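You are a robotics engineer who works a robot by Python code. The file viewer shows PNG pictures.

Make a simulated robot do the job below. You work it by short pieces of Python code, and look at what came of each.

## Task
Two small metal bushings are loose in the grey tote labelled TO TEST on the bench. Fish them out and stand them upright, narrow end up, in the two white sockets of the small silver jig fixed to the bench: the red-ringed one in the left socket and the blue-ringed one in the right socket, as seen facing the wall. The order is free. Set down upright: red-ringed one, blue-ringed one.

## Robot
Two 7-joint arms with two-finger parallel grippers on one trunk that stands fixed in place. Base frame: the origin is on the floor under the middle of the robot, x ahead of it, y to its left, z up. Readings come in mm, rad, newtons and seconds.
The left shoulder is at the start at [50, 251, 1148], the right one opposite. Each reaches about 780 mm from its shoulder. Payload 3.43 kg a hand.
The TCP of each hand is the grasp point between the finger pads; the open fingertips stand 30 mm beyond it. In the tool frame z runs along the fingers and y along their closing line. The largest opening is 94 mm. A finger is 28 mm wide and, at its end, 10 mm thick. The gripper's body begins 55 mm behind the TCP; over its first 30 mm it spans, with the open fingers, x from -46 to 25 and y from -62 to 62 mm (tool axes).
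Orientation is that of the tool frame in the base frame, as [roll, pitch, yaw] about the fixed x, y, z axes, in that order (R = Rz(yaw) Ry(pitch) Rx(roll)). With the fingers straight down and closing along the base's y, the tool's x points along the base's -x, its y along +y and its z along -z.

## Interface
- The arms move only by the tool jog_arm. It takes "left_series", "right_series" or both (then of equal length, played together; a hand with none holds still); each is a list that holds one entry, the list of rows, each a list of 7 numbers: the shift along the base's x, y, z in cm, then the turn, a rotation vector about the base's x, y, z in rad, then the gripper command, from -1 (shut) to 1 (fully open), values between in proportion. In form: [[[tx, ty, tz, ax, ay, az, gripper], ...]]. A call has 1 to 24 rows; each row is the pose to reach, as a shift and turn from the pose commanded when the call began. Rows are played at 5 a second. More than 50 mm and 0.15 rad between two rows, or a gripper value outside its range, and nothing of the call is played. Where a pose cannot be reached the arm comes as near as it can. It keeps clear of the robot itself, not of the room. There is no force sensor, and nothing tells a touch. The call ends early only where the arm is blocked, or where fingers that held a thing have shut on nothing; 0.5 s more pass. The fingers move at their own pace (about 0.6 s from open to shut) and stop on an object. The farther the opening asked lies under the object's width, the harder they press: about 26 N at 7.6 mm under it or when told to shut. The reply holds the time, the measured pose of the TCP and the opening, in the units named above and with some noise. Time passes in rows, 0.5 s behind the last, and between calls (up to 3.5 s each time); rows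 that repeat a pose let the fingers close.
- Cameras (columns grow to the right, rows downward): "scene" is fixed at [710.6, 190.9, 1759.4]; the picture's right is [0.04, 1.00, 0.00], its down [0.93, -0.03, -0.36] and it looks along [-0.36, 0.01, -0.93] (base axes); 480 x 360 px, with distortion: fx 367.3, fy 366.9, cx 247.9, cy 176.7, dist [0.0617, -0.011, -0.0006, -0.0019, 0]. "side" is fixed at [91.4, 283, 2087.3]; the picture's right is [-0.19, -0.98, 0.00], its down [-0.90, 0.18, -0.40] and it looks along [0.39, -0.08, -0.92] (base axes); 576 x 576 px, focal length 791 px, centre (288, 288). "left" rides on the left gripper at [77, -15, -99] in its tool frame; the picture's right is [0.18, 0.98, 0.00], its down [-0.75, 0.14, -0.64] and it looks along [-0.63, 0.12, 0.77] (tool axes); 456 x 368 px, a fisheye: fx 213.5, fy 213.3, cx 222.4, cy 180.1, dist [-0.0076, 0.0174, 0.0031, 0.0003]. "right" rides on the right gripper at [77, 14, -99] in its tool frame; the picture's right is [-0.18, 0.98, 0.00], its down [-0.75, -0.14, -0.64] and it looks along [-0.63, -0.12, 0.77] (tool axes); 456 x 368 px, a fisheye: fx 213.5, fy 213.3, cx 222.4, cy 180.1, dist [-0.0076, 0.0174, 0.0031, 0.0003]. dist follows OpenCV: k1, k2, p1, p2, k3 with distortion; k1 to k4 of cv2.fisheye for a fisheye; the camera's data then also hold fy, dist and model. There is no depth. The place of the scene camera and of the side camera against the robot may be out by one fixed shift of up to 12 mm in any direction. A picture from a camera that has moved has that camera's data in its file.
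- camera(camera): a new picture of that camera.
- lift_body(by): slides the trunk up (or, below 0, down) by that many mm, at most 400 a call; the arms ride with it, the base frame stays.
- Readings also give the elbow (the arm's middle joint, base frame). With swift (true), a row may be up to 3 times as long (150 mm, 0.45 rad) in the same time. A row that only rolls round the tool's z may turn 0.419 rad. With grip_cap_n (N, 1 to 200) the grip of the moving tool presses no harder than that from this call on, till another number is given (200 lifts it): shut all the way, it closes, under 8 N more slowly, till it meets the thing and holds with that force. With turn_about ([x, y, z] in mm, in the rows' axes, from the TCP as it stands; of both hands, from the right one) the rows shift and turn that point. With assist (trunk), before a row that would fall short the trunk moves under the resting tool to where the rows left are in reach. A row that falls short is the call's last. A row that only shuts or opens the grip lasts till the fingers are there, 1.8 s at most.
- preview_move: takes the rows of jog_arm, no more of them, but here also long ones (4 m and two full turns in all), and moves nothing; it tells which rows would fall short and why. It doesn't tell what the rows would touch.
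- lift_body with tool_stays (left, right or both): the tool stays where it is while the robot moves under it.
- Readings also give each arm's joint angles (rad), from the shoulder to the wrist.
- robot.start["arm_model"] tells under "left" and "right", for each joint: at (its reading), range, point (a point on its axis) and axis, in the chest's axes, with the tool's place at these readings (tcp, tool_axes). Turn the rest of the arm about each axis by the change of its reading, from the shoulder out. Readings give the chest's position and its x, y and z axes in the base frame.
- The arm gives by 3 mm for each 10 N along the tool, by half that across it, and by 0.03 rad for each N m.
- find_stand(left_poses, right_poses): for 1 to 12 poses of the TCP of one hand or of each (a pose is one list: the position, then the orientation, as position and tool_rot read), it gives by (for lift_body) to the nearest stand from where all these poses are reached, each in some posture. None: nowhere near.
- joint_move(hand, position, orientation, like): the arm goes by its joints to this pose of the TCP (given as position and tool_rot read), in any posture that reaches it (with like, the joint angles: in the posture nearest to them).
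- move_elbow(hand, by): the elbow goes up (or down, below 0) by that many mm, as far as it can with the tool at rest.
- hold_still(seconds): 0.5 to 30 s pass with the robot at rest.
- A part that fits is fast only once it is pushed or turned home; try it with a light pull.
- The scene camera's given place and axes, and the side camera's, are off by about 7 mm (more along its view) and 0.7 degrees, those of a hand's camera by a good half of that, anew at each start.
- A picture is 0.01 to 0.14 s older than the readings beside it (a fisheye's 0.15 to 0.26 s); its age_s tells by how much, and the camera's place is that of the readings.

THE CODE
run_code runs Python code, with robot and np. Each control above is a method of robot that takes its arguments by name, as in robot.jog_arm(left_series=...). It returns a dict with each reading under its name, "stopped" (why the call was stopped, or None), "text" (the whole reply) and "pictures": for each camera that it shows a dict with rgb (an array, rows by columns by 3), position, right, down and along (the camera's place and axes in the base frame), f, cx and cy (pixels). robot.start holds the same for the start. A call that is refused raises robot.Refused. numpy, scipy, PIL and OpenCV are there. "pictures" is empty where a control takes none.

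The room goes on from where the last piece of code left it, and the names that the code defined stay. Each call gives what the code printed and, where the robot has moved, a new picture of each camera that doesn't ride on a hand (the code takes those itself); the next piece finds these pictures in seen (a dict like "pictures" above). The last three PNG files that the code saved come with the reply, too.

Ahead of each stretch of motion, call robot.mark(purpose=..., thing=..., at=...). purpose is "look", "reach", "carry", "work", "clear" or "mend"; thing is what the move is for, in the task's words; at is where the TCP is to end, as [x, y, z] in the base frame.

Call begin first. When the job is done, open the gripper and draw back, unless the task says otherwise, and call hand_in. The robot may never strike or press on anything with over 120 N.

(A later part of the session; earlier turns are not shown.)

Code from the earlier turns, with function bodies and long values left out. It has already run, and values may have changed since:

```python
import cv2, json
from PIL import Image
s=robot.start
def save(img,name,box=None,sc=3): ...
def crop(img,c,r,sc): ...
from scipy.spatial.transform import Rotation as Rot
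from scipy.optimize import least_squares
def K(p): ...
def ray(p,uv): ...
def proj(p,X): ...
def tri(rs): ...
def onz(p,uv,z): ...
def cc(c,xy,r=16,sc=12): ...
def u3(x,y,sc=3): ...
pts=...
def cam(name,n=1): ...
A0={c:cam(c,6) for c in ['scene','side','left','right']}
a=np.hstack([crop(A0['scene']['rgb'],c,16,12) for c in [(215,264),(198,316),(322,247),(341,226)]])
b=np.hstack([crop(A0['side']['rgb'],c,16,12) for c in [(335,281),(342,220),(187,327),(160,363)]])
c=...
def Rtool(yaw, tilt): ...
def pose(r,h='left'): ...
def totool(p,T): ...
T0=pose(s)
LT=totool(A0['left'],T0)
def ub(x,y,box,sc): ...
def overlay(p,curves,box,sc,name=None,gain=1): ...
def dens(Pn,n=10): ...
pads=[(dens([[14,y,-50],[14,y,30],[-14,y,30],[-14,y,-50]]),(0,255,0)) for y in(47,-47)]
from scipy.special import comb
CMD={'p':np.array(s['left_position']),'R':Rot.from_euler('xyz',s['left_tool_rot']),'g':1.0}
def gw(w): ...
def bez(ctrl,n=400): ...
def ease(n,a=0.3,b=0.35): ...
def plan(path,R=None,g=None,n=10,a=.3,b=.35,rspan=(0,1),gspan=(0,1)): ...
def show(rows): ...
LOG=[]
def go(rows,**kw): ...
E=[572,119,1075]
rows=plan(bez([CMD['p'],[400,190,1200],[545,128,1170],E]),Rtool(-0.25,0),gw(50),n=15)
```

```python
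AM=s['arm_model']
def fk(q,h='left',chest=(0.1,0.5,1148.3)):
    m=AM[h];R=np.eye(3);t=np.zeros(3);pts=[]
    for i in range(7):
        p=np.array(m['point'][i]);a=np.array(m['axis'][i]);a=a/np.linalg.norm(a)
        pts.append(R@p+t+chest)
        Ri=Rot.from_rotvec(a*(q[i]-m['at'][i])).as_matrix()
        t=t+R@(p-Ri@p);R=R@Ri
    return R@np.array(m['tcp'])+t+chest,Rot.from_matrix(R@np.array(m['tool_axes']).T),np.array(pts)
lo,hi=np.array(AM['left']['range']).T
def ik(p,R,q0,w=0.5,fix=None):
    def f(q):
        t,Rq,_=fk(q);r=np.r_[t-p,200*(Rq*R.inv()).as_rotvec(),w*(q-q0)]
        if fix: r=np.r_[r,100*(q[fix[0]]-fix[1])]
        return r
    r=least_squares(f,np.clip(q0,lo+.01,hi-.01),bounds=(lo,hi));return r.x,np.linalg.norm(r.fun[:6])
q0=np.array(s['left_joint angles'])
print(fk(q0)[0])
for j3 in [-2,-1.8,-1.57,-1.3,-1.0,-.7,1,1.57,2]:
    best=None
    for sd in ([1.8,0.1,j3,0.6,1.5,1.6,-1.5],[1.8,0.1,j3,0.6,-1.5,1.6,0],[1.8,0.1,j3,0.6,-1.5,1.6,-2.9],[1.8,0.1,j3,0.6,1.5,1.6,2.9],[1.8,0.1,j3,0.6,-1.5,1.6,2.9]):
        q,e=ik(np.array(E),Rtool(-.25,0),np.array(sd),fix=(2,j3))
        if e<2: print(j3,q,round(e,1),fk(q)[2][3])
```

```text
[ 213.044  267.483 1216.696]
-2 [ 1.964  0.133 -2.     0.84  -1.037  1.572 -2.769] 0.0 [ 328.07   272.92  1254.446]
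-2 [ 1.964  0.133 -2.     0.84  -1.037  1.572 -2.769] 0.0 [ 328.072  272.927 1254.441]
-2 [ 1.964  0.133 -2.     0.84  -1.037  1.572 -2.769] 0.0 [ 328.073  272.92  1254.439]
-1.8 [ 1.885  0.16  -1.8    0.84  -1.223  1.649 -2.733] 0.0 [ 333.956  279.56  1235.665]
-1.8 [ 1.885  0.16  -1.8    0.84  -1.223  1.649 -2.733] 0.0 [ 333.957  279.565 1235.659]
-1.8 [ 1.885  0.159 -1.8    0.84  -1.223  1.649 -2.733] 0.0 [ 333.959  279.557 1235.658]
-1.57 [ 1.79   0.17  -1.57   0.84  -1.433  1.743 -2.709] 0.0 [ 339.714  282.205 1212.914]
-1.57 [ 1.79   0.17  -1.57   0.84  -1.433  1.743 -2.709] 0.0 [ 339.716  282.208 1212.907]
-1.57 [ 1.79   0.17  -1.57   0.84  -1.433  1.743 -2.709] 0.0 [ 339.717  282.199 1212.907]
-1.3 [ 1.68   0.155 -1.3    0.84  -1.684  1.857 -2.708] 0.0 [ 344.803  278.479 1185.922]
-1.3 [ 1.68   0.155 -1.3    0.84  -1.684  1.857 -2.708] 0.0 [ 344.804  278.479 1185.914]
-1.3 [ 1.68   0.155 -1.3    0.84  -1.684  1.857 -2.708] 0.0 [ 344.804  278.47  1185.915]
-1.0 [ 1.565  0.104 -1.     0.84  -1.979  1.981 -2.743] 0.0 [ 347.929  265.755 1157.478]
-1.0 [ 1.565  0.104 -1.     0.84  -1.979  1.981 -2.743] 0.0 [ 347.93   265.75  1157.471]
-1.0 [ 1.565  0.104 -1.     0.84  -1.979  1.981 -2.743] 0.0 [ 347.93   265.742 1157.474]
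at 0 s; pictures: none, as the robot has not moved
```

```python
for yaw in [-0.25,0]:
  for j3 in[-1.8,-1.4]:
    qg,e=ik(np.array(E),Rtool(yaw,0),np.array([1.885,0.16,j3,0.84,-1.223,1.649,-2.733]),fix=(2,j3))
    print(yaw,qg,e)
    for u in np.linspace(0,1,9):
        t,R,pp=fk(q0+(qg-q0)*u);d=np.array(E)-CMD['p'];d/=np.linalg.norm(d)
        print('  ',t.round(),R.as_matrix()[:,2],pp[3].round(),round(np.linalg.norm(np.cross(t-CMD['p'],d))))
for ctrl in ([[400,300,1150],[545,180,1150]],[[300,300,1100],[545,180,1130]],[[300,400,1100],[545,250,1130]],[[250,266,1080],[500,180,1130]]):
    rows=plan(bez([CMD['p'],*ctrl,E]),Rtool(-0.25,0),gw(50),n=20)
    print(ctrl,robot.preview_move(left_series=[rows])['text'])
```

```text
-0.25 [ 1.885  0.16  -1.8    0.84  -1.223  1.649 -2.733] 1.2704619792079146e-06
   [ 213.  267. 1217.] [ 0.    -0.001 -1.   ] [  25.  477. 1342.] 2
   [ 254.  325. 1233.] [ 0.118 -0.337 -0.934] [  16.  522. 1271.] 73
   [ 300.  374. 1214.] [ 0.175 -0.59  -0.788] [  39.  546. 1197.] 133
   [ 360.  385. 1171.] [ 0.142 -0.749 -0.647] [  91.  547. 1138.] 166
   [ 424.  348. 1123.] [ 0.033 -0.817 -0.576] [ 160.  525. 1104.] 159
   [ 478.  277. 1085.] [-0.106 -0.784 -0.611] [ 233.  483. 1102.] 117
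   [ 513.  199. 1059.] [-0.206 -0.636 -0.744] [ 293.  424. 1130.] 68
   [ 540.  143. 1050.] [-0.185 -0.364 -0.913] [ 328.  355. 1179.] 38
   [ 572.  119. 1075.] [-0. -0. -1.] [ 334.  280. 1236.] 0
-0.25 [ 1.72   0.164 -1.4    0.84  -1.59   1.814 -2.705] 0.0005126401767791858
   [ 213.  267. 1217.] [ 0.    -0.001 -1.   ] [  25.  477. 1342.] 2
   [ 255.  329. 1236.] [ 0.15  -0.286 -0.947] [  18.  521. 1272.] 78
   [ 301.  386. 1220.] [ 0.232 -0.502 -0.834] [  40.  545. 1199.] 145
   [ 359.  409. 1177.] [ 0.226 -0.648 -0.727] [  88.  547. 1138.] 188
   [ 424.  386. 1126.] [ 0.142 -0.725 -0.674] [ 154.  527. 1099.] 194
   [ 484.  323. 1086.] [ 0.012 -0.713 -0.701] [ 225.  486. 1089.] 161
   [ 526.  242. 1061.] [-0.101 -0.589 -0.802] [ 287.  428. 1106.] 106
   [ 552.  170. 1055.] [-0.122 -0.341 -0.932] [ 329.  357. 1146.] 50
   [ 572.  119. 1075.] [-0. -0. -1.] [ 343.  281. 1196.] 0
0 [ 1.885  0.16  -1.8    0.84  -1.223  1.649 -2.483] 0.0005277249451391522
   [ 213.  267. 1217.] [ 0.    -0.001 -1.   ] [  25.  477. 1342.] 2
   [ 254.  325. 1233.] [ 0.118 -0.337 -0.934] [  16.  522. 1271.] 73
   [ 300.  374. 1214.] [ 0.175 -0.59  -0.788] [  39.  546. 1197.] 133
   [ 360.  385. 1171.] [ 0.142 -0.749 -0.647] [  91.  547. 1138.] 166
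   [ 424.  348. 1123.] [ 0.033 -0.817 -0.576] [ 160.  525. 1104.] 159
   [ 478.  277. 1085.] [-0.106 -0.784 -0.611] [ 233.  483. 1102.] 117
   [ 513.  199. 1059.] [-0.206 -0.636 -0.744] [ 293.  424. 1130.] 68
   [ 540.  143. 1050.] [-0.185 -0.364 -0.913] [ 328.  355. 1179.] 38
   [ 572.  119. 1075.] [-0. -0. -1.] [ 334.  280. 1236.] 0
0 [ 1.72   0.164 -1.4    0.84  -1.59   1.814 -2.455] 0.000734697928534078
   [ 213.  267. 1217.] [ 0.    -0.001 -1.   ] [  25.  477. 1342.] 2
   [ 255.  329. 1236.] [ 0.15  -0.286 -0.947] [  18.  521. 1272.] 78
   [ 301.  386. 1220.] [ 0.232 -0.502 -0.834] [  40.  545. 1199.] 145
   [ 359.  409. 1177.] [ 0.226 -0.648 -0.727] [  88.  547. 1138.] 188
   [ 424.  386. 1126.] [ 0.142 -0.725 -0.674] [ 154.  527. 1099.] 194
   [ 484.  323. 1086.] [ 0.012 -0.713 -0.701] [ 225.  486. 1089.] 161
   [ 526.  242. 1061.] [-0.101 -0.589 -0.802] [ 287.  428. 1106.] 106
   [ 552.  170. 1055.] [-0.122 -0.341 -0.932] [ 329.  357. 1146.] 50
   [ 572.  119. 1075.] [-0. -0. -1.] [ 343.  281. 1196.] 0
[[400, 300, 1150], [545, 180, 1150]] left hand would fall short: row 13, 14, 15, 16, 17, 18, 19, 20 (row 13: joint 1, 2 at its end (1 is at the shoulder); short by 10.0 mm and 0.017 rad; another posture of the arm reaches the last pose; with assist the robot looks for a place from which the rows are in reach)
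[[300, 300, 1100], [545, 180, 1130]] left hand would fall short: row 14, 15, 16, 17, 18, 19, 20 (row 14: joint 1, 2 at its end (1 is at the shoulder); short by 22.0 mm and 0.017 rad; another posture of the arm reaches the last pose; with assist the robot looks for a place from which the rows are in reach)
[[300, 400, 1100], [545, 250, 1130]] left hand would fall short: row 14, 15, 16, 17, 18, 19, 20 (row 14: joint 1, 2 at its end (1 is at the shoulder); short by 11.0 mm and 0.0 rad; another posture of the arm reaches the last pose; with assist the robot looks for a place from which the rows are in reach)
[[250, 266, 1080], [500, 180, 1130]] left hand would fall short: row 14, 15, 16, 17, 18, 19, 20 (row 14: joint 1, 2 at its end (1 is at the shoulder); short by 22.0 mm and 0.017 rad; another posture of the arm reaches the last pose; with assist the robot looks for a place from which the rows are in reach)
at 0 s; pictures: scene, side
```

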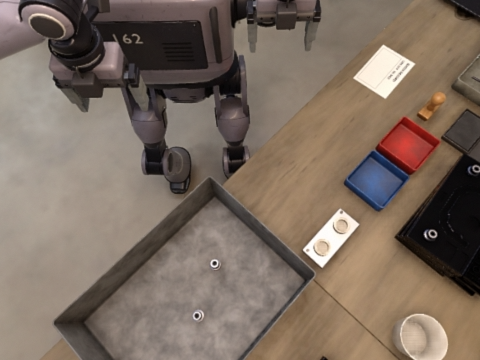

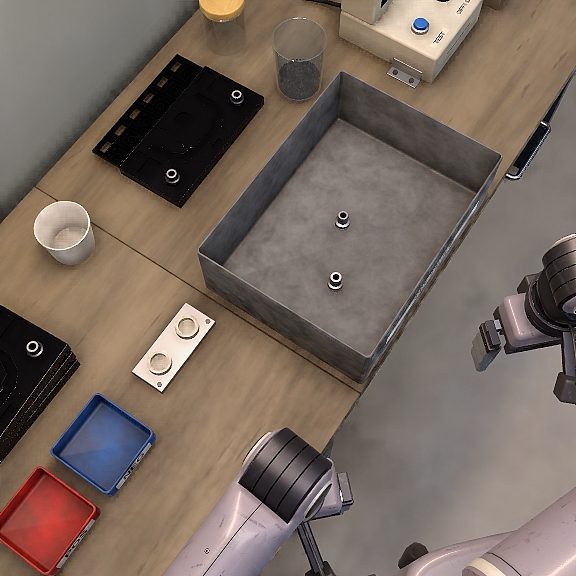

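```python
HP=np.array([[x,y,30] for x in(-14,14) for y in(-60,60)]+[[x,y,-55] for x in(-46,25) for y in(-68,68)]+[[100,-15,-80],[100,-40,-90]])
for E1 in ([540,135,1150],[520,140,1150],[545,130,1135]):
  for j3 in[-1.9]:
    qg,e=ik(np.array(E1),Rtool(0,0),np.array([1.885,0.16,j3,0.84,-1.223,1.649,-2.5]),fix=(2,j3))
    print(E1,qg,e)
    for u in np.linspace(0,1,11):
        t,R,pp=fk(q0+(qg-q0)*u);d=np.array(E1)-CMD['p'];d/=np.linalg.norm(d)
        W=R.apply(HP)+t
        print('  ',t.round(),W[W[:,2].argmin()].round(),pp[3].round(),round(np.linalg.norm(np.cross(t-CMD['p'],d))))
```

```text
[540, 135, 1150] [ 2.094  0.226 -1.9    0.952 -1.044  1.712 -2.463] 0.000511562760352765
   [ 213.  267. 1217.] [ 199.  327. 1187.] [  25.  477. 1342.] 2
   [ 239.  311. 1232.] [ 221.  358. 1186.] [  12.  513. 1286.] 55
   [ 268.  351. 1229.] [ 248.  383. 1171.] [  21.  538. 1227.] 101
   [ 306.  374. 1208.] [ 312.  399. 1145.] [  52.  549. 1175.] 135
   [ 352.  369. 1181.] [ 356.  384. 1114.] [  99.  546. 1137.] 148
   [ 400.  337. 1156.] [ 401.  347. 1088.] [ 157.  529. 1119.] 139
   [ 442.  284. 1137.] [ 440.  297. 1069.] [ 214.  499. 1123.] 110
   [ 472.  226. 1123.] [ 471.  246. 1058.] [ 264.  459. 1148.] 73
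   [ 495.  175. 1117.] [ 498.  209. 1057.] [ 299.  411. 1189.] 48
   [ 517.  145. 1122.] [ 525.  193. 1073.] [ 314.  357. 1239.] 33
   [ 540.  135. 1150.] [ 554.   75. 1120.] [ 308.  300. 1290.] 0
[520, 140, 1150] [ 2.13   0.299 -1.9    1.104 -1.032  1.686 -2.394] 0.0009756036847622441
   [ 213.  267. 1217.] [ 199.  327. 1187.] [  25.  477. 1342.] 2
   [ 237.  309. 1230.] [ 218.  357. 1184.] [  11.  512. 1288.] 51
   [ 263.  346. 1226.] [ 243.  379. 1170.] [  18.  537. 1231.] 94
   [ 298.  366. 1208.] [ 304.  393. 1145.] [  47.  548. 1180.] 125
   [ 341.  361. 1184.] [ 345.  378. 1118.] [  92.  547. 1142.] 137
   [ 385.  330. 1162.] [ 387.  343. 1095.] [ 148.  533. 1125.] 127
   [ 424.  281. 1146.] [ 424.  295. 1079.] [ 204.  506. 1129.] 99
   [ 453.  225. 1134.] [ 454.  248. 1070.] [ 253.  470. 1153.] 63
   [ 475.  177. 1127.] [ 479.  212. 1068.] [ 288.  425. 1194.] 37
   [ 496.  147. 1129.] [ 506.  196. 1081.] [ 304.  375. 1244.] 26
   [ 520.  140. 1150.] [ 534.   80. 1120.] [ 299.  321. 1297.] 0
[545, 130, 1135] [ 2.063  0.214 -1.9    0.947 -1.06   1.687 -2.459] 0.0004951958275671175
   [ 213.  267. 1217.] [ 199.  327. 1187.] [  25.  477. 1342.] 2
   [ 240.  311. 1232.] [ 221.  358. 1186.] [  13.  513. 1286.] 55
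   [ 270.  351. 1227.] [ 250.  383. 1170.] [  22.  538. 1227.] 102
   [ 309.  374. 1206.] [ 314.  399. 1143.] [  53.  549. 1174.] 136
   [ 355.  369. 1177.] [ 358.  384. 1111.] [ 100.  545. 1135.] 150
   [ 404.  335. 1150.] [ 404.  346. 1082.] [ 158.  528. 1116.] 140
   [ 445.  282. 1129.] [ 443.  294. 1062.] [ 216.  498. 1119.] 110
   [ 476.  222. 1114.] [ 474.  243. 1049.] [ 266.  457. 1143.] 72
   [ 499.  171. 1105.] [ 500.  205. 1046.] [ 301.  408. 1183.] 47
   [ 520.  140. 1108.] [ 528.  188. 1060.] [ 318.  354. 1232.] 32
   [ 545.  130. 1135.] [ 559.   70. 1105.] [ 313.  296. 1282.] 0
at 0 s; pictures: none, as the robot has not moved
```

```python
E1=[520.,140.,1155.]
qg,e=ik(np.array(E1),Rtool(0,0),np.array([2.13,0.3,-1.9,1.1,-1.03,1.69,-2.4]),fix=(2,-1.9))
robot.mark(purpose='reach',thing='red-ringed bushing',at=E1)
r=robot.joint_move(hand='left',position=E1,orientation=[float(x) for x in Rtool(0,0).as_euler('xyz')],like=[float(x) for x in qg])
print(r['text'],r['stopped'])
CMD.update(p=np.array(E1),R=Rtool(0,0));LOG.append((r,dict(CMD)))
A1=cam('left',4);print({k:A1[k] for k in['position','right','down','along','age_s']})
save(A1['rgb'],'a.png',sc=3)
```

```text
time_s: 4.8
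left_position: [519.6, 140.3, 1154.5]
left_tool_rot: [3.135, -0.001, 3.141]
left_grip_width: 93.7
left_joint angles: [2.115, 0.297, -1.854, 1.084, -1.065, 1.724, -2.391]
left_elbow: [301.3, 319.8, 1292.4]
right_position: [340.1, -35.5, 1218.9]
right_tool_rot: [3.141, 0.001, -3.141]
right_grip_width: 94.0
right_joint angles: [2.002, 0.195, -1.183, 1.552, -1.11, 2.011, -1.595]
right_elbow: [314.8, -289.8, 1276.8]
trunk travel left (down, up): [-363.0, 69.0]
chest position: [0.1, 0.4, 1147.9]
chest axes: [[1.0, 0.0, 0.0], [0.0, 1.0, 0.0001], [0.0, -0.0001, 1.0]] None
{'position': array([ 443.5,  124.5, 1254.7]), 'right': array([-0.185,  0.983,  0.005]), 'down': array([0.754, 0.139, 0.642]), 'along': array([ 0.63 ,  0.122, -0.767]), 'age_s': 0.208}
at 5 s; pictures: scene, side, a.png
```

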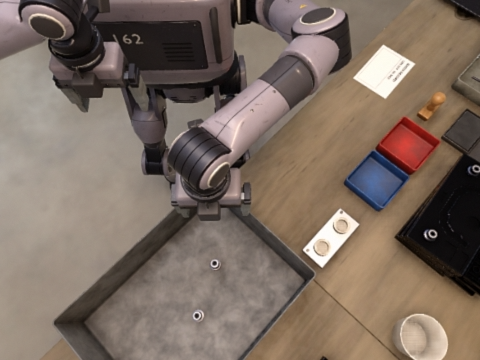

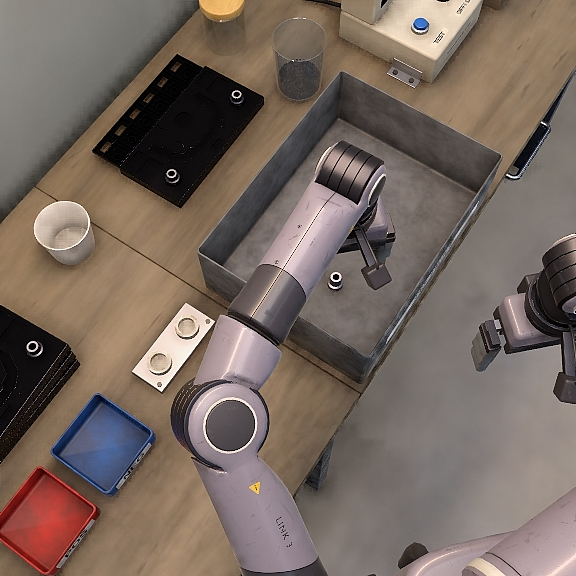

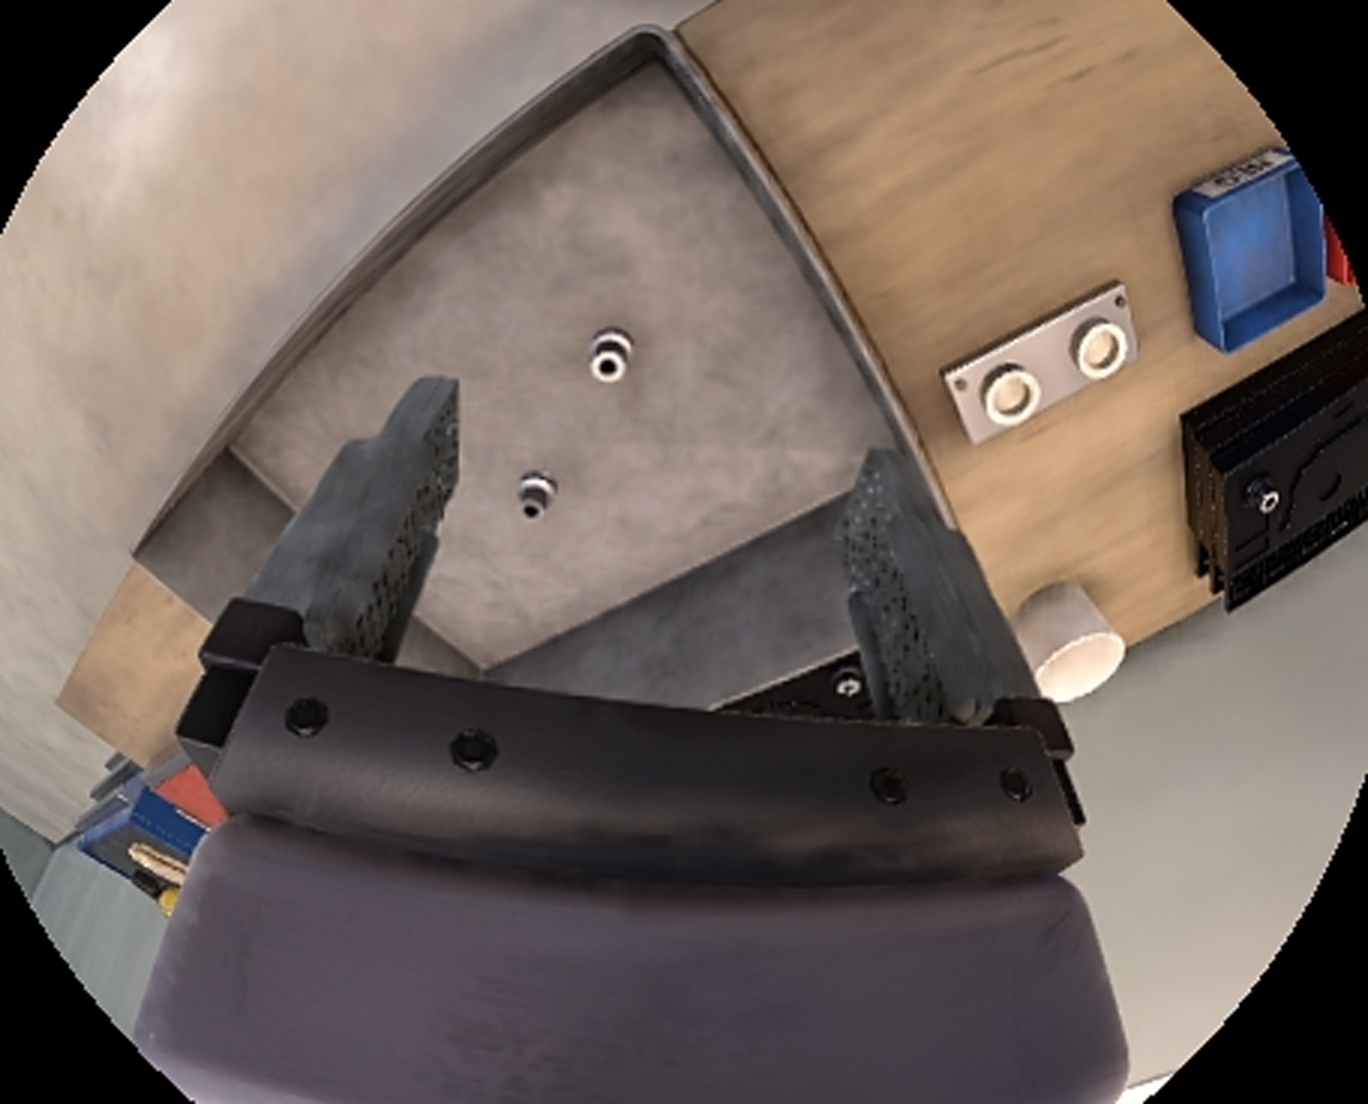

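```python
a=np.hstack([crop(A1['rgb'],c,16,12) for c in [(203,118),(178,164),(336,132),(366,116)]])
b=np.hstack([crop(A0['left']['rgb'],c,16,12) for c in [(145,206),(139,221),(233,210),(256,200)]])
Image.fromarray(np.vstack([a,b])).save('a.png')
a=np.hstack([crop(A1['rgb'],(347,121),40,9),crop(A0['left']['rgb'],(245,202),40,9)])
b=np.hstack([crop(A0['scene']['rgb'],(331,238),40,9),crop(A0['side']['rgb'],(174,347),45,8)])
Image.fromarray(np.vstack([a,b])).save('b.png')
```

```text
at 5 s; pictures: a.png, b.png
```

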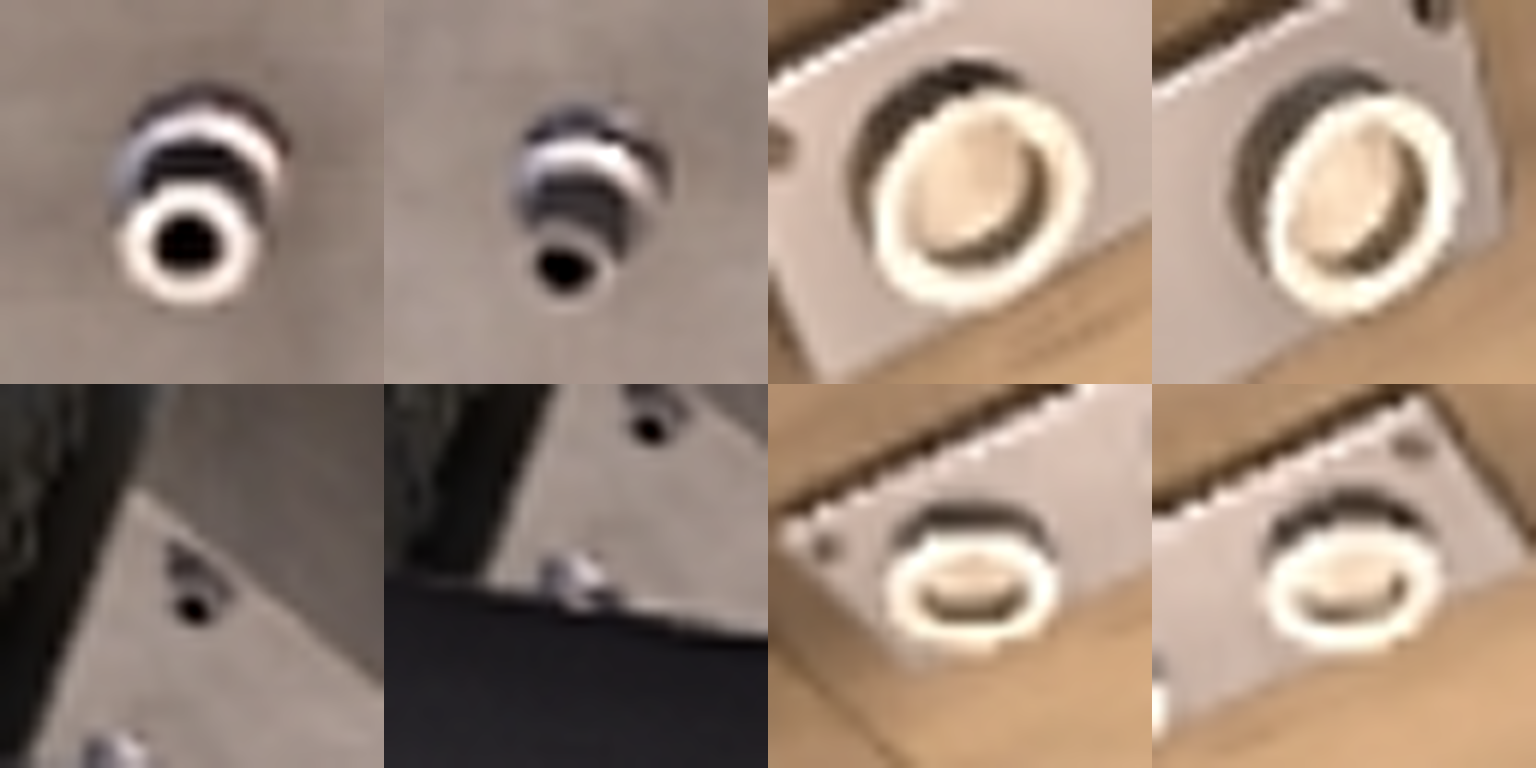

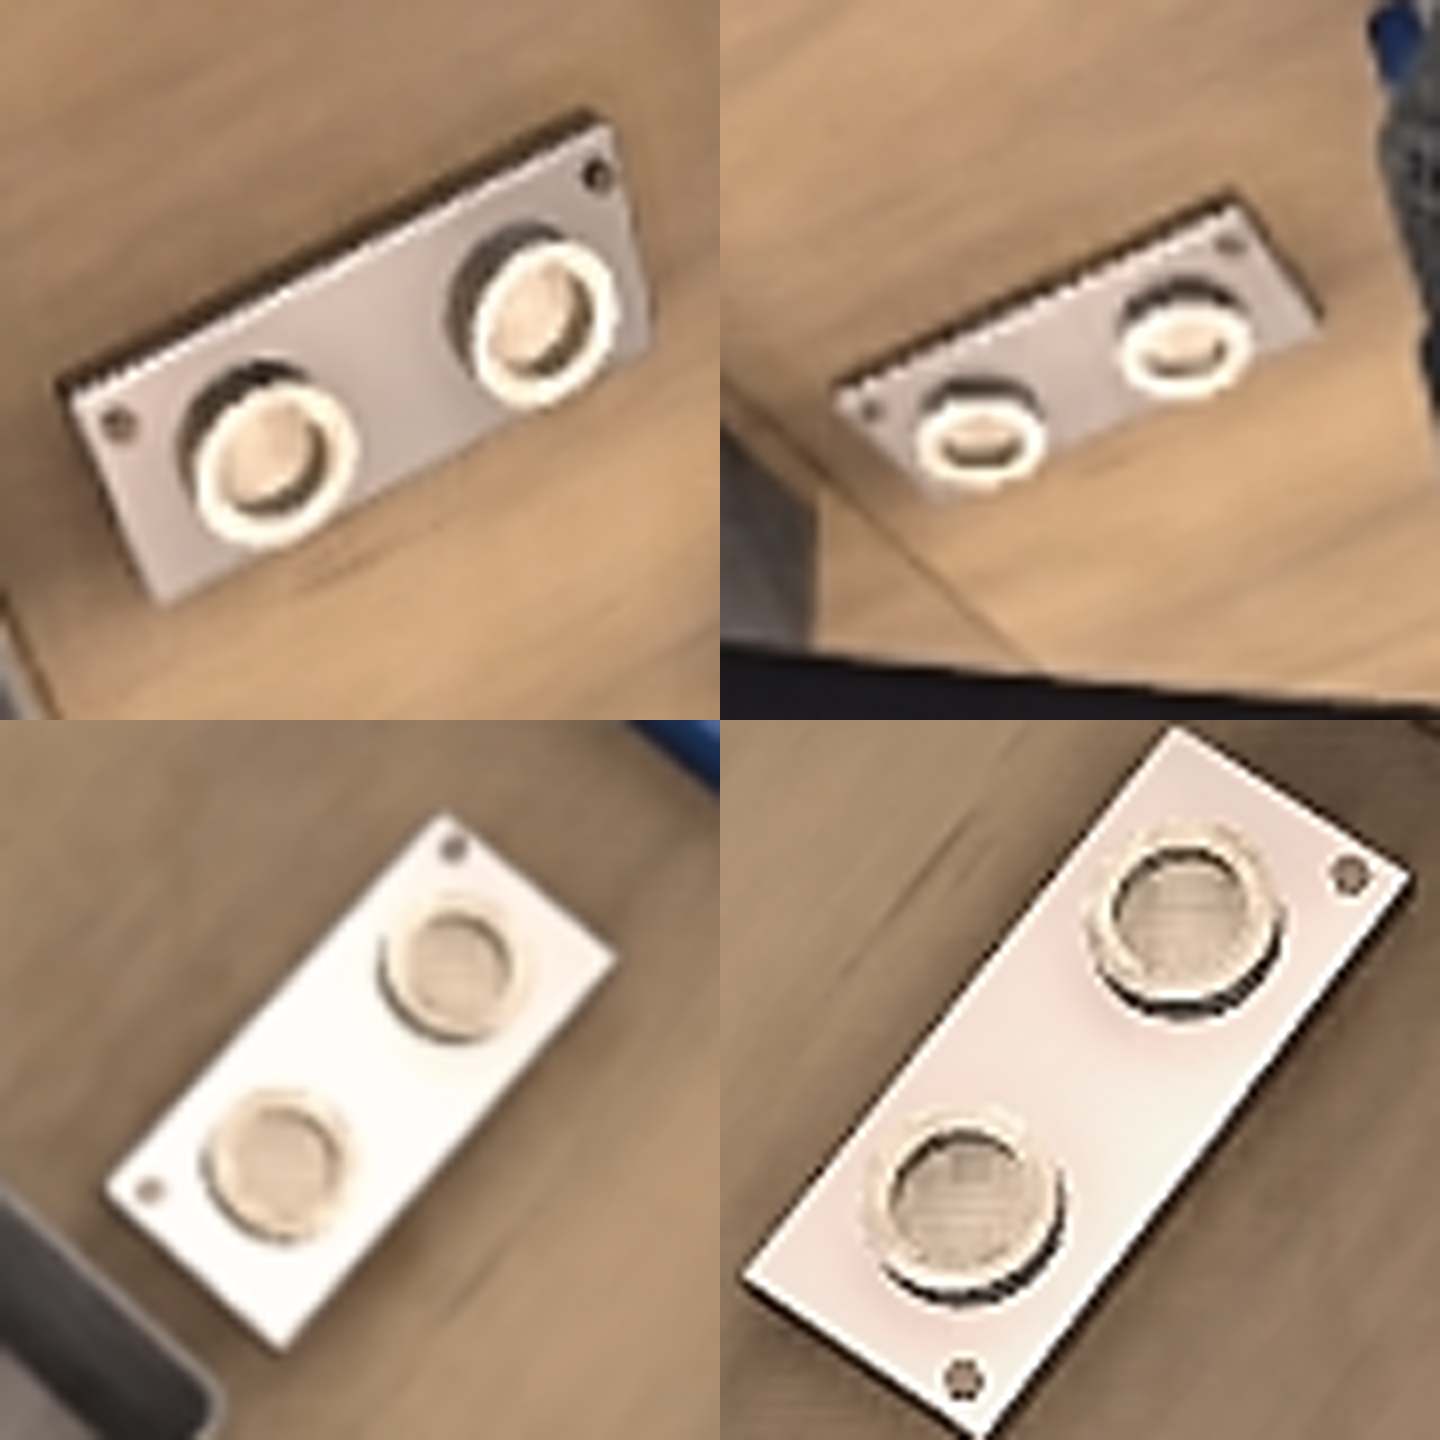

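```python
V={'scene':A0['scene'],'side':A0['side'],'L0':A0['left'],'L1':A1,'R0':A0['right']}
OBS=[]
def ob(v,k,uv,sg=0.4): OBS.append((v,k,np.array(uv,float),sg))
for k in['b1top','b2top']:
    ob('scene',k,pts[k][0],.3);ob('side',k,pts[k][1],.3)
for k in ['toteA','toteB','toteC','toteCfloor','lidbush']:
    ob('scene',k,pts[k][0],.8);ob('side',k,pts[k][1],.8)
names=['jig1','jig2','jig3','jig4','scr1','scr2','sR','sL']
for k,xy in zip(names,[(66,402),(165,610),(657,345),(609,122),(119,425),(598,175),(275,463),(544,322)]): ob('L1',k,cc((347,121),xy,40,9))
for k,xy in zip(names,[(828,398),(945,510),(1325,330),(1236,202),(872,410),(1231,245),(981,442),(1185,350)]): ob('L0',k,cc((245,202),(xy[0]-720,xy[1]),40,9),.5)
for k,xy in zip(names,[(101,1190),(283,1355),(620,958),(446,809),(149,1190),(454,848),(283,1161),(462,963)]): ob('scene',k,cc((331,238),(xy[0],xy[1]-720),40,9))
for k,xy in zip(names,[(1413,875),(1176,722),(741,1275),(984,1441),(1350,875),(964,1379),(1180,912),(959,1193)]): ob('side',k,cc((174,347),(xy[0]-720,xy[1]-720),45,8))
ob('L1','b1top',cc((203,118),(187,243)),.3);ob('L1','b2top',cc((178,164),(565-384,268)),.3)
ob('L0','b1top',cc((145,206),(195,610-384)),.5)
ob('L1','lidbush',u3(1270,502),.8);ob('L1','toteC',u3(133,555),1.2);ob('L1','toteCfloor',u3(230,447),1.2);ob('L1','toteA',u3(648,27),1.5)
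ob('L0','lidbush',ub(1564,499,(60,100),5),.8)
ob('R0','sR',u3(775,296,2),.8);ob('R0','sL',u3(811,260,2),.8)
def adj(p,d):
    B=np.array([p['right'],p['down'],p['along']]).T
    U,_,Vt=np.linalg.svd(B);B=U@Vt
    q=dict(p);q['position']=p['position']+B@d[:3]
    B2=B@Rot.from_rotvec(d[3:]/1000).as_matrix()
    q['right'],q['down'],q['along']=B2.T;return q
def BA(extra=None,verbose=True):
    keys=sorted({o[1] for o in OBS});vs=list(V)
    X0=np.array([tri([ray(V[o[0]],o[2]) for o in OBS if o[1]==k])[0] for k in keys])
    def un(x):
        m=x[:6];D=x[6:6+6*len(vs)].reshape(-1,6);X=dict(zip(keys,x[6+6*len(vs):].reshape(-1,3)))
        C={v:adj(V[v],D[i]+(m if v[0]=='L' else 0)) for i,v in enumerate(vs)}
        return m,D,X,C
    def f(x):
        m,D,X,C=un(x);r=[]
        for v in vs:
            oo=[o for o in OBS if o[0]==v]
            if oo: r.append(((proj(C[v],[X[o[1]] for o in oo])-[o[2] for o in oo])/np.array([o[3] for o in oo])[:,None]).ravel())
        r.append(m/[2.5,2.5,3,5,5,5])
        for i,v in enumerate(vs): r.append(D[i]/({'L':[.4]*3+[1.5]*3,'R':[3]*3+[5]*3}.get(v[0],[7,7,10,9,9,9])))
        z=np.array([X[k][2] for k in['jig1','jig2','jig3','jig4']]);r.append((z-z.mean())/.1)
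        r.append([(X['sR'][2]-X['sL'][2])/.1,(X['b1top'][2]-X['b2top'][2])/.3,(X['toteA'][2]-X['toteB'][2])/.5,(X['toteA'][2]-X['toteC'][2])/.5])
        if extra: r.append(extra(m,X,C))
        return np.concatenate(r)
    sol=least_squares(f,np.r_[np.zeros(6+6*len(vs)),X0.ravel()])
    m,D,X,C=un(sol.x);sd=np.sqrt(np.diag(np.linalg.inv(sol.jac.T@sol.jac)))
    if verbose:
        print('cost',2*sol.cost,len(sol.fun)-len(sol.x));print('mount',m,sd[:6])
        for i,v in enumerate(vs):print(v,D[i])
        for i,k in enumerate(keys):print(k,X[k].round(1),sd[6+6*len(vs)+3*i:][:3].round(1))
        for o in OBS:
            e=proj(C[o[0]],X[o[1]])[0]-o[2]
            if np.abs(e).max()>2*o[3]:print('res',o[0],o[1],e)
    return m,X,C
M,X,C=BA()
```

```text
cost 5621.6238549688915 75
mount [  2.457   1.729   6.004  20.954   6.94  -14.28 ] [2.207 2.163 2.662 3.482 3.199 3.274]
scene [ -4.845  -1.381 -26.781   1.086  -1.105 -46.753]
side [ 21.991  -5.171 -36.203  -7.15  -28.681 -27.405]
L0 [ 0.694 -0.001  0.952  1.772 -0.27   8.909]
L1 [ -0.631   0.045  -0.845   0.113   0.895 -10.194]
R0 [-0.33  -5.026 -0.998  6.24   0.915 -6.693]
b1top [596.1 120.8 914.6] [2.7 2.6 3.5]
b2top [708.6  87.2 914.5] [3.  2.7 3.5]
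jig1 [559.  327.7 896.3] [2.7 2.7 3.2]
jig2 [600.9 373.6 896.3] [2.8 2.9 3.2]
jig3 [495.7 472.5 896.3] [2.8 3.  3.2]
jig4 [453.6 427.9 896.3] [2.7 2.9 3.2]
lidbush [521.8 638.  941.2] [3.1 3.6 3.9]
sL [500.9 425.5 909.4] [2.7 2.9 3.2]
sR [553.6 374.8 909.4] [2.7 2.8 3.2]
scr1 [560.1 340.9 897.3] [2.7 2.8 3.4]
scr2 [465.6 429.2 900.6] [2.7 2.9 3.3]
toteA [ 419.3  110.2 1014.9] [2.6 2.5 3.5]
toteB [ 631.9  334.2 1015. ] [2.9 2.8 3.6]
toteC [ 721.1 -171.2 1014.9] [3.4 3.3 3.6]
toteCfloor [ 721.2 -157.2  894.5] [3.8 3.6 5.4]
res scene lidbush [ 6.222 -1.32 ]
res side lidbush [-13.019  15.179]
res L0 jig1 [ 1.881 -0.031]
res L0 jig2 [ 1.636 -0.634]
res L0 jig3 [ 3.299 -1.64 ]
res L0 jig4 [ 2.832 -1.593]
res L0 scr1 [ 1.571 -0.195]
res L0 scr2 [ 2.645 -1.704]
res L0 sR [ 2.05  -0.574]
res L0 sL [ 2.735 -1.427]
res side jig3 [ 0.644 -1.042]
res side jig4 [ 0.125 -1.171]
res side scr2 [ 0.688 -1.198]
res side sR [ 0.845 -0.743]
res L1 b2top [-0.416  0.762]
res L1 lidbush [ 2.014 -9.11 ]
res L1 toteCfloor [0.963 4.341]
res L0 lidbush [-47.452  21.012]
at 5 s; pictures: none, as the robot has not moved
```

```python
OBS[:]=[o for o in OBS if not(o[0]=='L0' and o[1]=='lidbush')]
M,X,C=BA()
```

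```text
cost 58.06166393933383 73
mount [ 0.222 -0.577 -0.519 -0.196 -1.872 -6.388] [2.196 2.151 2.655 3.458 3.189 3.282]
scene [ -0.544  -2.292  -2.858   3.04   -5.183 -13.658]
side [ 0.819 -2.912  9.826 -1.975 -7.871 -0.024]
L0 [ 0.156  0.11  -0.022 -0.642  1.178  0.675]
L1 [-0.15  -0.124  0.012  0.624 -1.347 -1.25 ]
R0 [ 0.32   0.639  0.009 -0.737  0.329  0.943]
b1top [588.6 118.5 938.1] [2.7 2.5 3.4]
b2top [694.7  83.7 938.1] [3.  2.6 3.4]
jig1 [560.  317.  915.8] [2.7 2.7 3.2]
jig2 [601.2 359.8 915.8] [2.8 2.8 3.2]
jig3 [502.9 456.7 915.8] [2.7 3.  3.2]
jig4 [461.4 415.2 915.8] [2.7 2.9 3.2]
lidbush [542.1 582.6 988.6] [3.  3.4 3.7]
sL [506.6 412.  927.9] [2.7 2.9 3.1]
sR [555.9 362.3 927.9] [2.7 2.8 3.1]
scr1 [561.2 329.4 917.4] [2.7 2.8 3.3]
scr2 [473.3 416.7 918.1] [2.7 2.9 3.2]
toteA [ 420.2  113.9 1031. ] [2.5 2.5 3.5]
toteB [ 628.7  321.4 1031.1] [2.9 2.8 3.5]
toteC [ 699.9 -162.6 1031.1] [3.4 3.2 3.5]
toteCfloor [ 700.  -149.4  918.7] [3.6 3.5 5.1]
res L1 toteCfloor [0.415 2.965]
at 5 s; pictures: none, as the robot has not moved
```

```python
E=[588.,118.5,990.]
rows=plan(bez([CMD['p'],[570,124,1125],[588,118.5,1070],E]),Rtool(0,0),gw(40),n=9,gspan=(0,.8))
show(rows)
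t=robot.preview_move(left_series=[rows])['text'];print(t)
if 'fall short' not in t or 'no row' in t.lower():
    robot.mark(purpose='reach',thing='red-ringed bushing',at=E)
    r=go(rows)
    A2=cam('left',4);save(A2['rgb'],'a.png',sc=3);save(A2['rgb'],'b.png',box=(140,90,300,210),sc=9)
```

```text
[[ 526.4    138.    1150.9      7.9      0.       0.       0.       0.94 ]
 [ 542.1    132.9   1138.2     20.8      0.       0.       0.       0.782]
 [ 559.     127.6   1117.9     27.       0.       0.       0.       0.577]
 [ 571.7    123.6   1093.9     27.5      0.       0.       0.       0.368]
 [ 580.1    121.    1067.8     27.5      0.       0.       0.       0.159]
 [ 585.     119.4   1040.8     27.5      0.       0.       0.      -0.049]
 [ 587.3    118.7   1015.1     25.8      0.       0.       0.      -0.149]
 [ 588.     118.5    996.7     18.5      0.       0.       0.      -0.149]
 [ 588.     118.5    990.       6.7      0.       0.       0.      -0.149]]
every row is in reach
time_s: 7.0
left_position: [587.9, 119.6, 990.5]
left_tool_rot: [3.14, 0.004, 3.142]
left_grip_width: 40.1
left_joint angles: [1.766, 0.133, -1.915, 0.806, -1.213, 1.48, -2.519]
left_elbow: [340.6, 271.8, 1198.7]
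right_position: [340.1, -35.4, 1218.9]
right_tool_rot: [3.141, 0.001, -3.141]
right_grip_width: 94.0
right_joint angles: [2.002, 0.195, -1.183, 1.552, -1.11, 2.011, -1.595]
right_elbow: [315.6, -288.6, 1276.7]
left joints allow a turn about the tool's z of: [0.524, -5.585]
trunk travel left (down, up): [-363.0, 69.0]
chest position: [0.1, 0.5, 1147.9]
chest axes: [[1.0, 0.0, 0.0], [0.0, 1.0, 0.0], [0.0, 0.0, 1.0]]
stopped None cmd [588.  118.5 990. ] [3.142 0.    3.142]
at 7 s; pictures: scene, side, a.png, b.png
```

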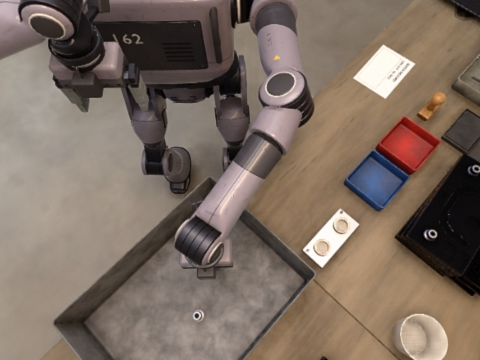

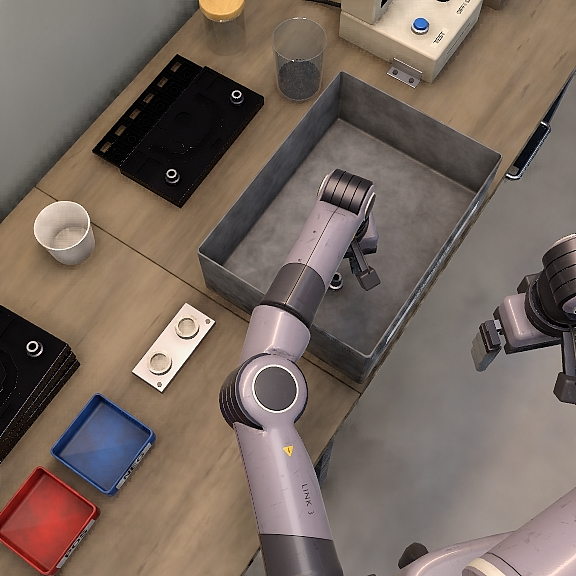

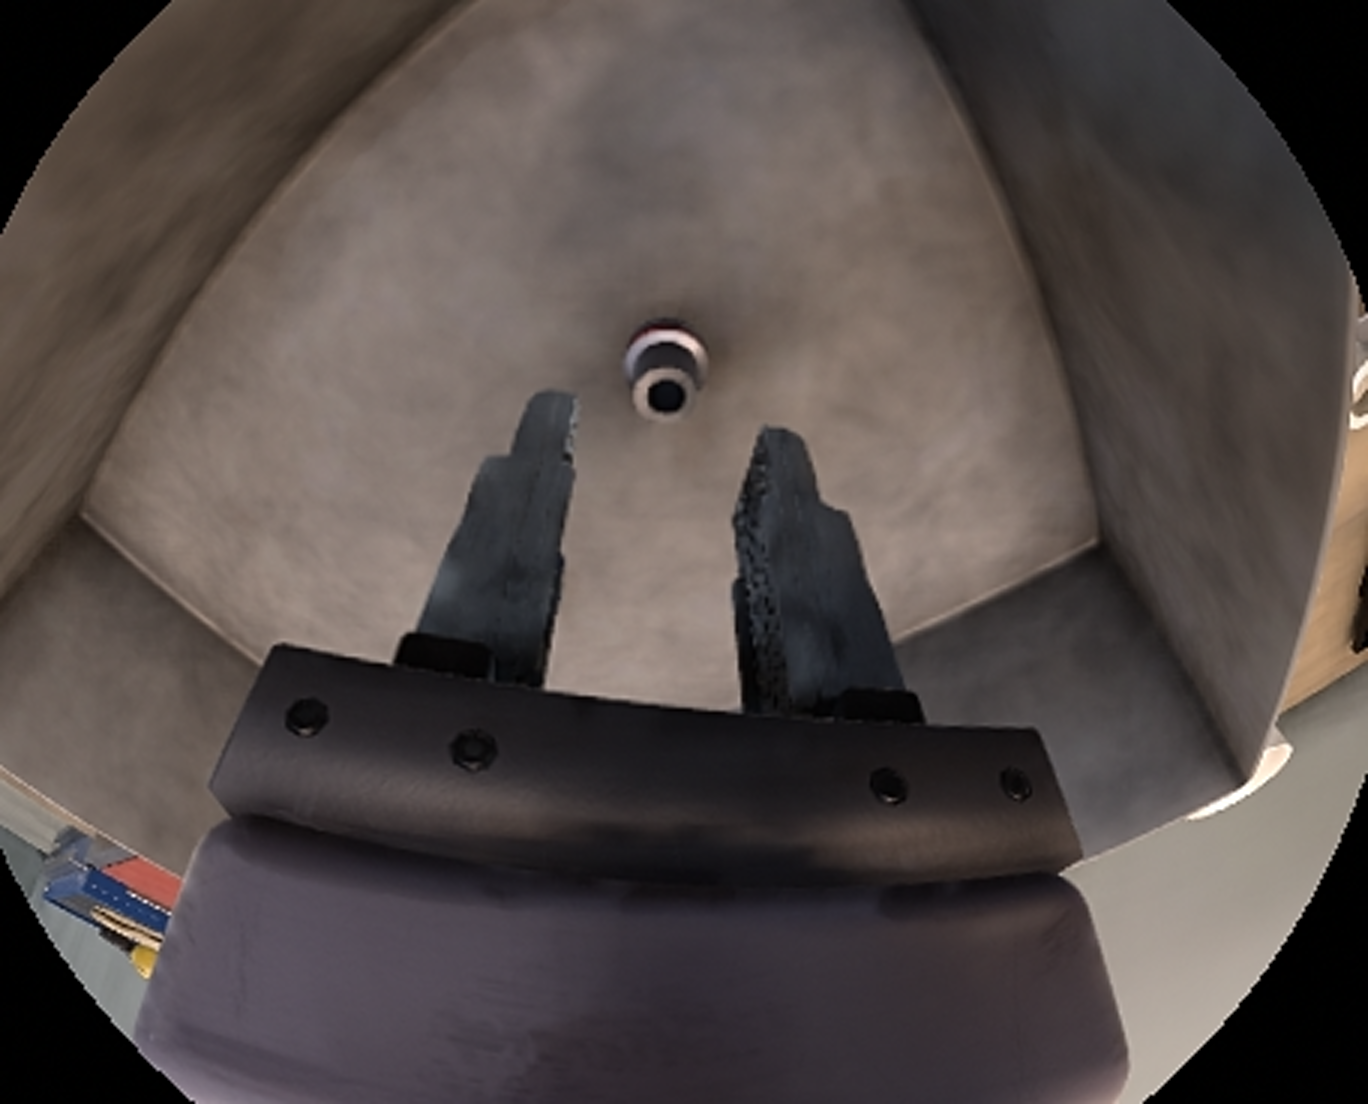

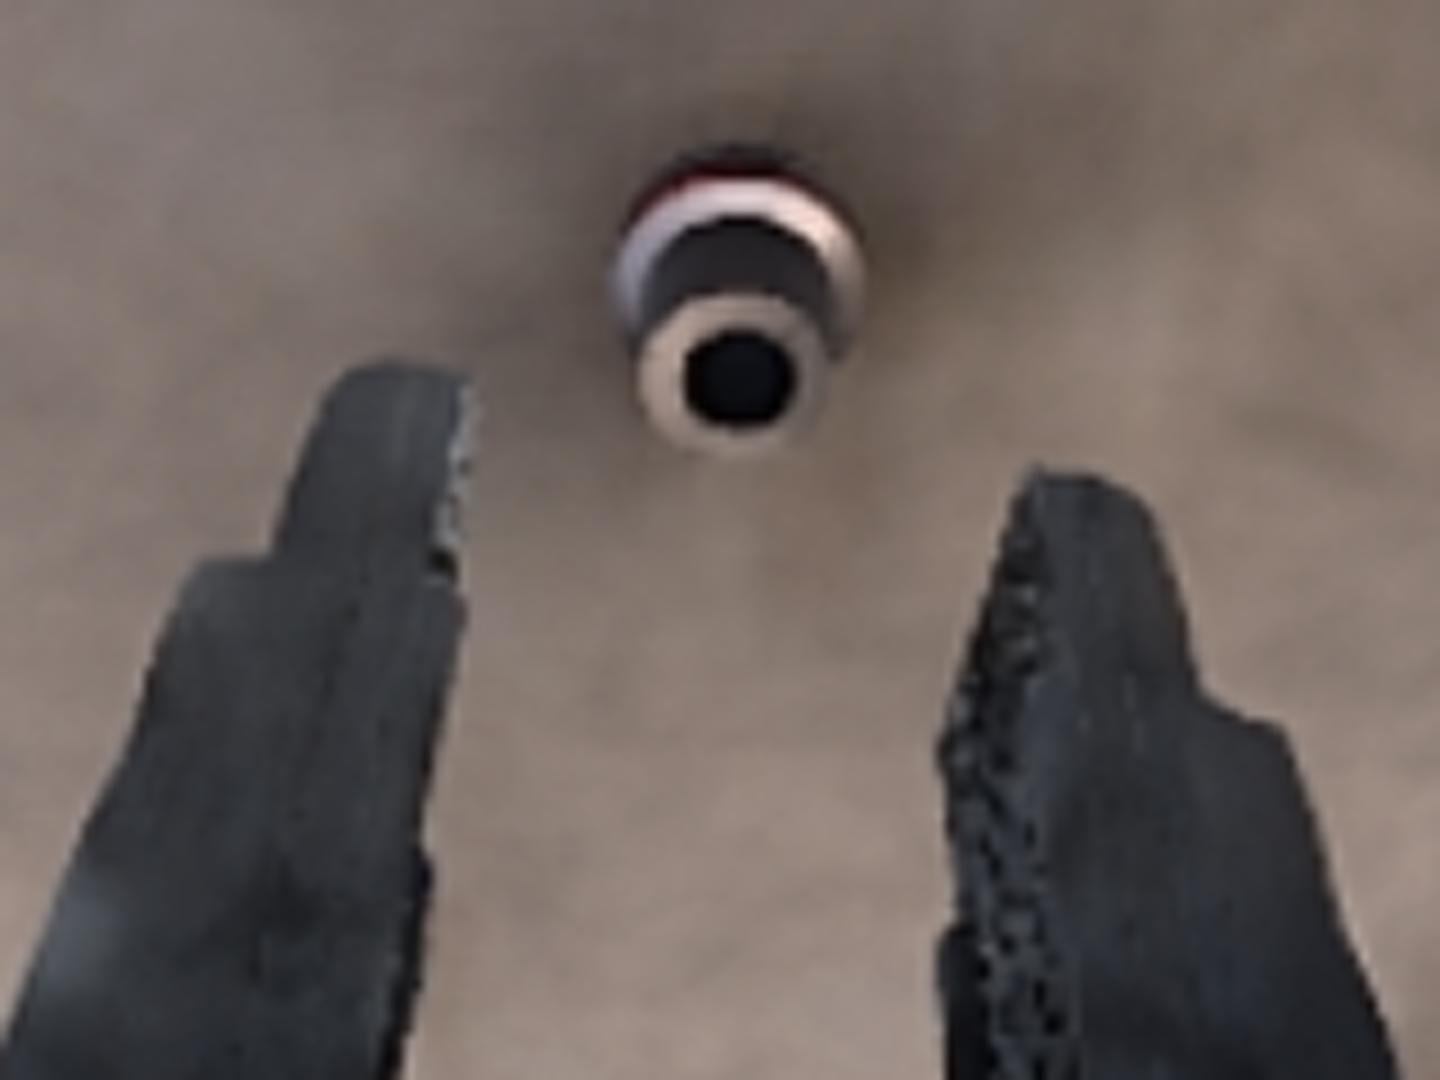

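```python
T2=pose(r);V['L2']=A2
ob('L2','b1top',ub(739,380,(140,90),9),.25)
M,X,C=BA()
LTc=adj(totool(A2,T2),M);print(LTc['position'],LTc['along'])
bx=(120,110,330,200)
a=overlay(A1,[],bx,7,None,1.5);b=overlay(A2,[],bx,7,None,1.5)
Image.fromarray(np.vstack([a,b])).save('a.png')
def circ(c,r,dz=0,n=60):
    t=np.linspace(0,2*np.pi,n);return np.c_[c[0]+r*np.cos(t),c[1]+r*np.sin(t),np.full(n,c[2]+dz)]
b=X['b1top']
cv=[(circ(b,5),(0,255,0)),(circ(b,8.7),(0,255,0)),(circ(b,9.7,-18),(255,255,0)),(circ(b,12.5,-18),(0,255,255)),(circ(b,12.5,-26),(255,0,255))]
def ov(p,cv,c,r=22,sc=16,g=1.3):
    u=proj(p,c)[0].round().astype(int);return overlay(p,cv,(u[0]-r,u[1]-r,u[0]+r,u[1]+r),sc,None,g)
Image.fromarray(np.hstack([ov(C['L2'],cv,b-[0,0,12]),ov(C['L1'],cv,b-[0,0,12],11,32)])).save('b.png')
```

```text
cost 62.06468208935493 75
mount [ 0.398 -0.024 -0.608  4.066 -3.779 -6.686] [2.188 2.13  2.651 2.665 2.675 3.264]
scene [ -1.029  -2.503  -2.546   3.731  -5.869 -12.785]
side [ 0.535 -2.702  9.171 -2.834 -6.54   0.379]
L0 [ 0.181  0.12  -0.037 -0.76   1.377  0.769]
L1 [-0.297 -0.354 -0.03   1.708 -2.014 -1.436]
R0 [-0.07  -0.002  0.254 -0.055 -0.43   0.034]
L2 [ 0.126  0.234  0.056 -0.582  0.297  0.066]
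b1top [587.5 117.2 936.7] [2.6 2.3 3.3]
b2top [693.7  82.3 936.7] [2.9 2.4 3.3]
jig1 [559.  316.  914.5] [2.5 2.6 3.1]
jig2 [600.2 358.7 914.5] [2.6 2.7 3.1]
jig3 [501.8 455.8 914.5] [2.6 2.9 3.1]
jig4 [460.4 414.4 914.5] [2.5 2.8 3.1]
lidbush [541.4 582.  986.9] [2.9 3.4 3.6]
sL [505.6 411.2 926.7] [2.5 2.8 3.1]
sR [554.9 361.4 926.7] [2.6 2.7 3.1]
scr1 [560.1 328.4 916.1] [2.6 2.7 3.3]
scr2 [472.2 415.8 917. ] [2.6 2.8 3.2]
toteA [ 419.   112.9 1030.2] [2.5 2.4 3.4]
toteB [ 627.8  320.4 1030.2] [2.8 2.7 3.4]
toteC [ 698.8 -164.2 1030.2] [3.3 3.  3.4]
toteCfloor [ 698.7 -151.2  917.7] [3.5 3.3 5.1]
res L1 toteCfloor [0.553 2.924]
[ 76.983 -15.494 -99.984] [-0.627  0.113  0.771]
at 7 s; pictures: a.png, b.png
```

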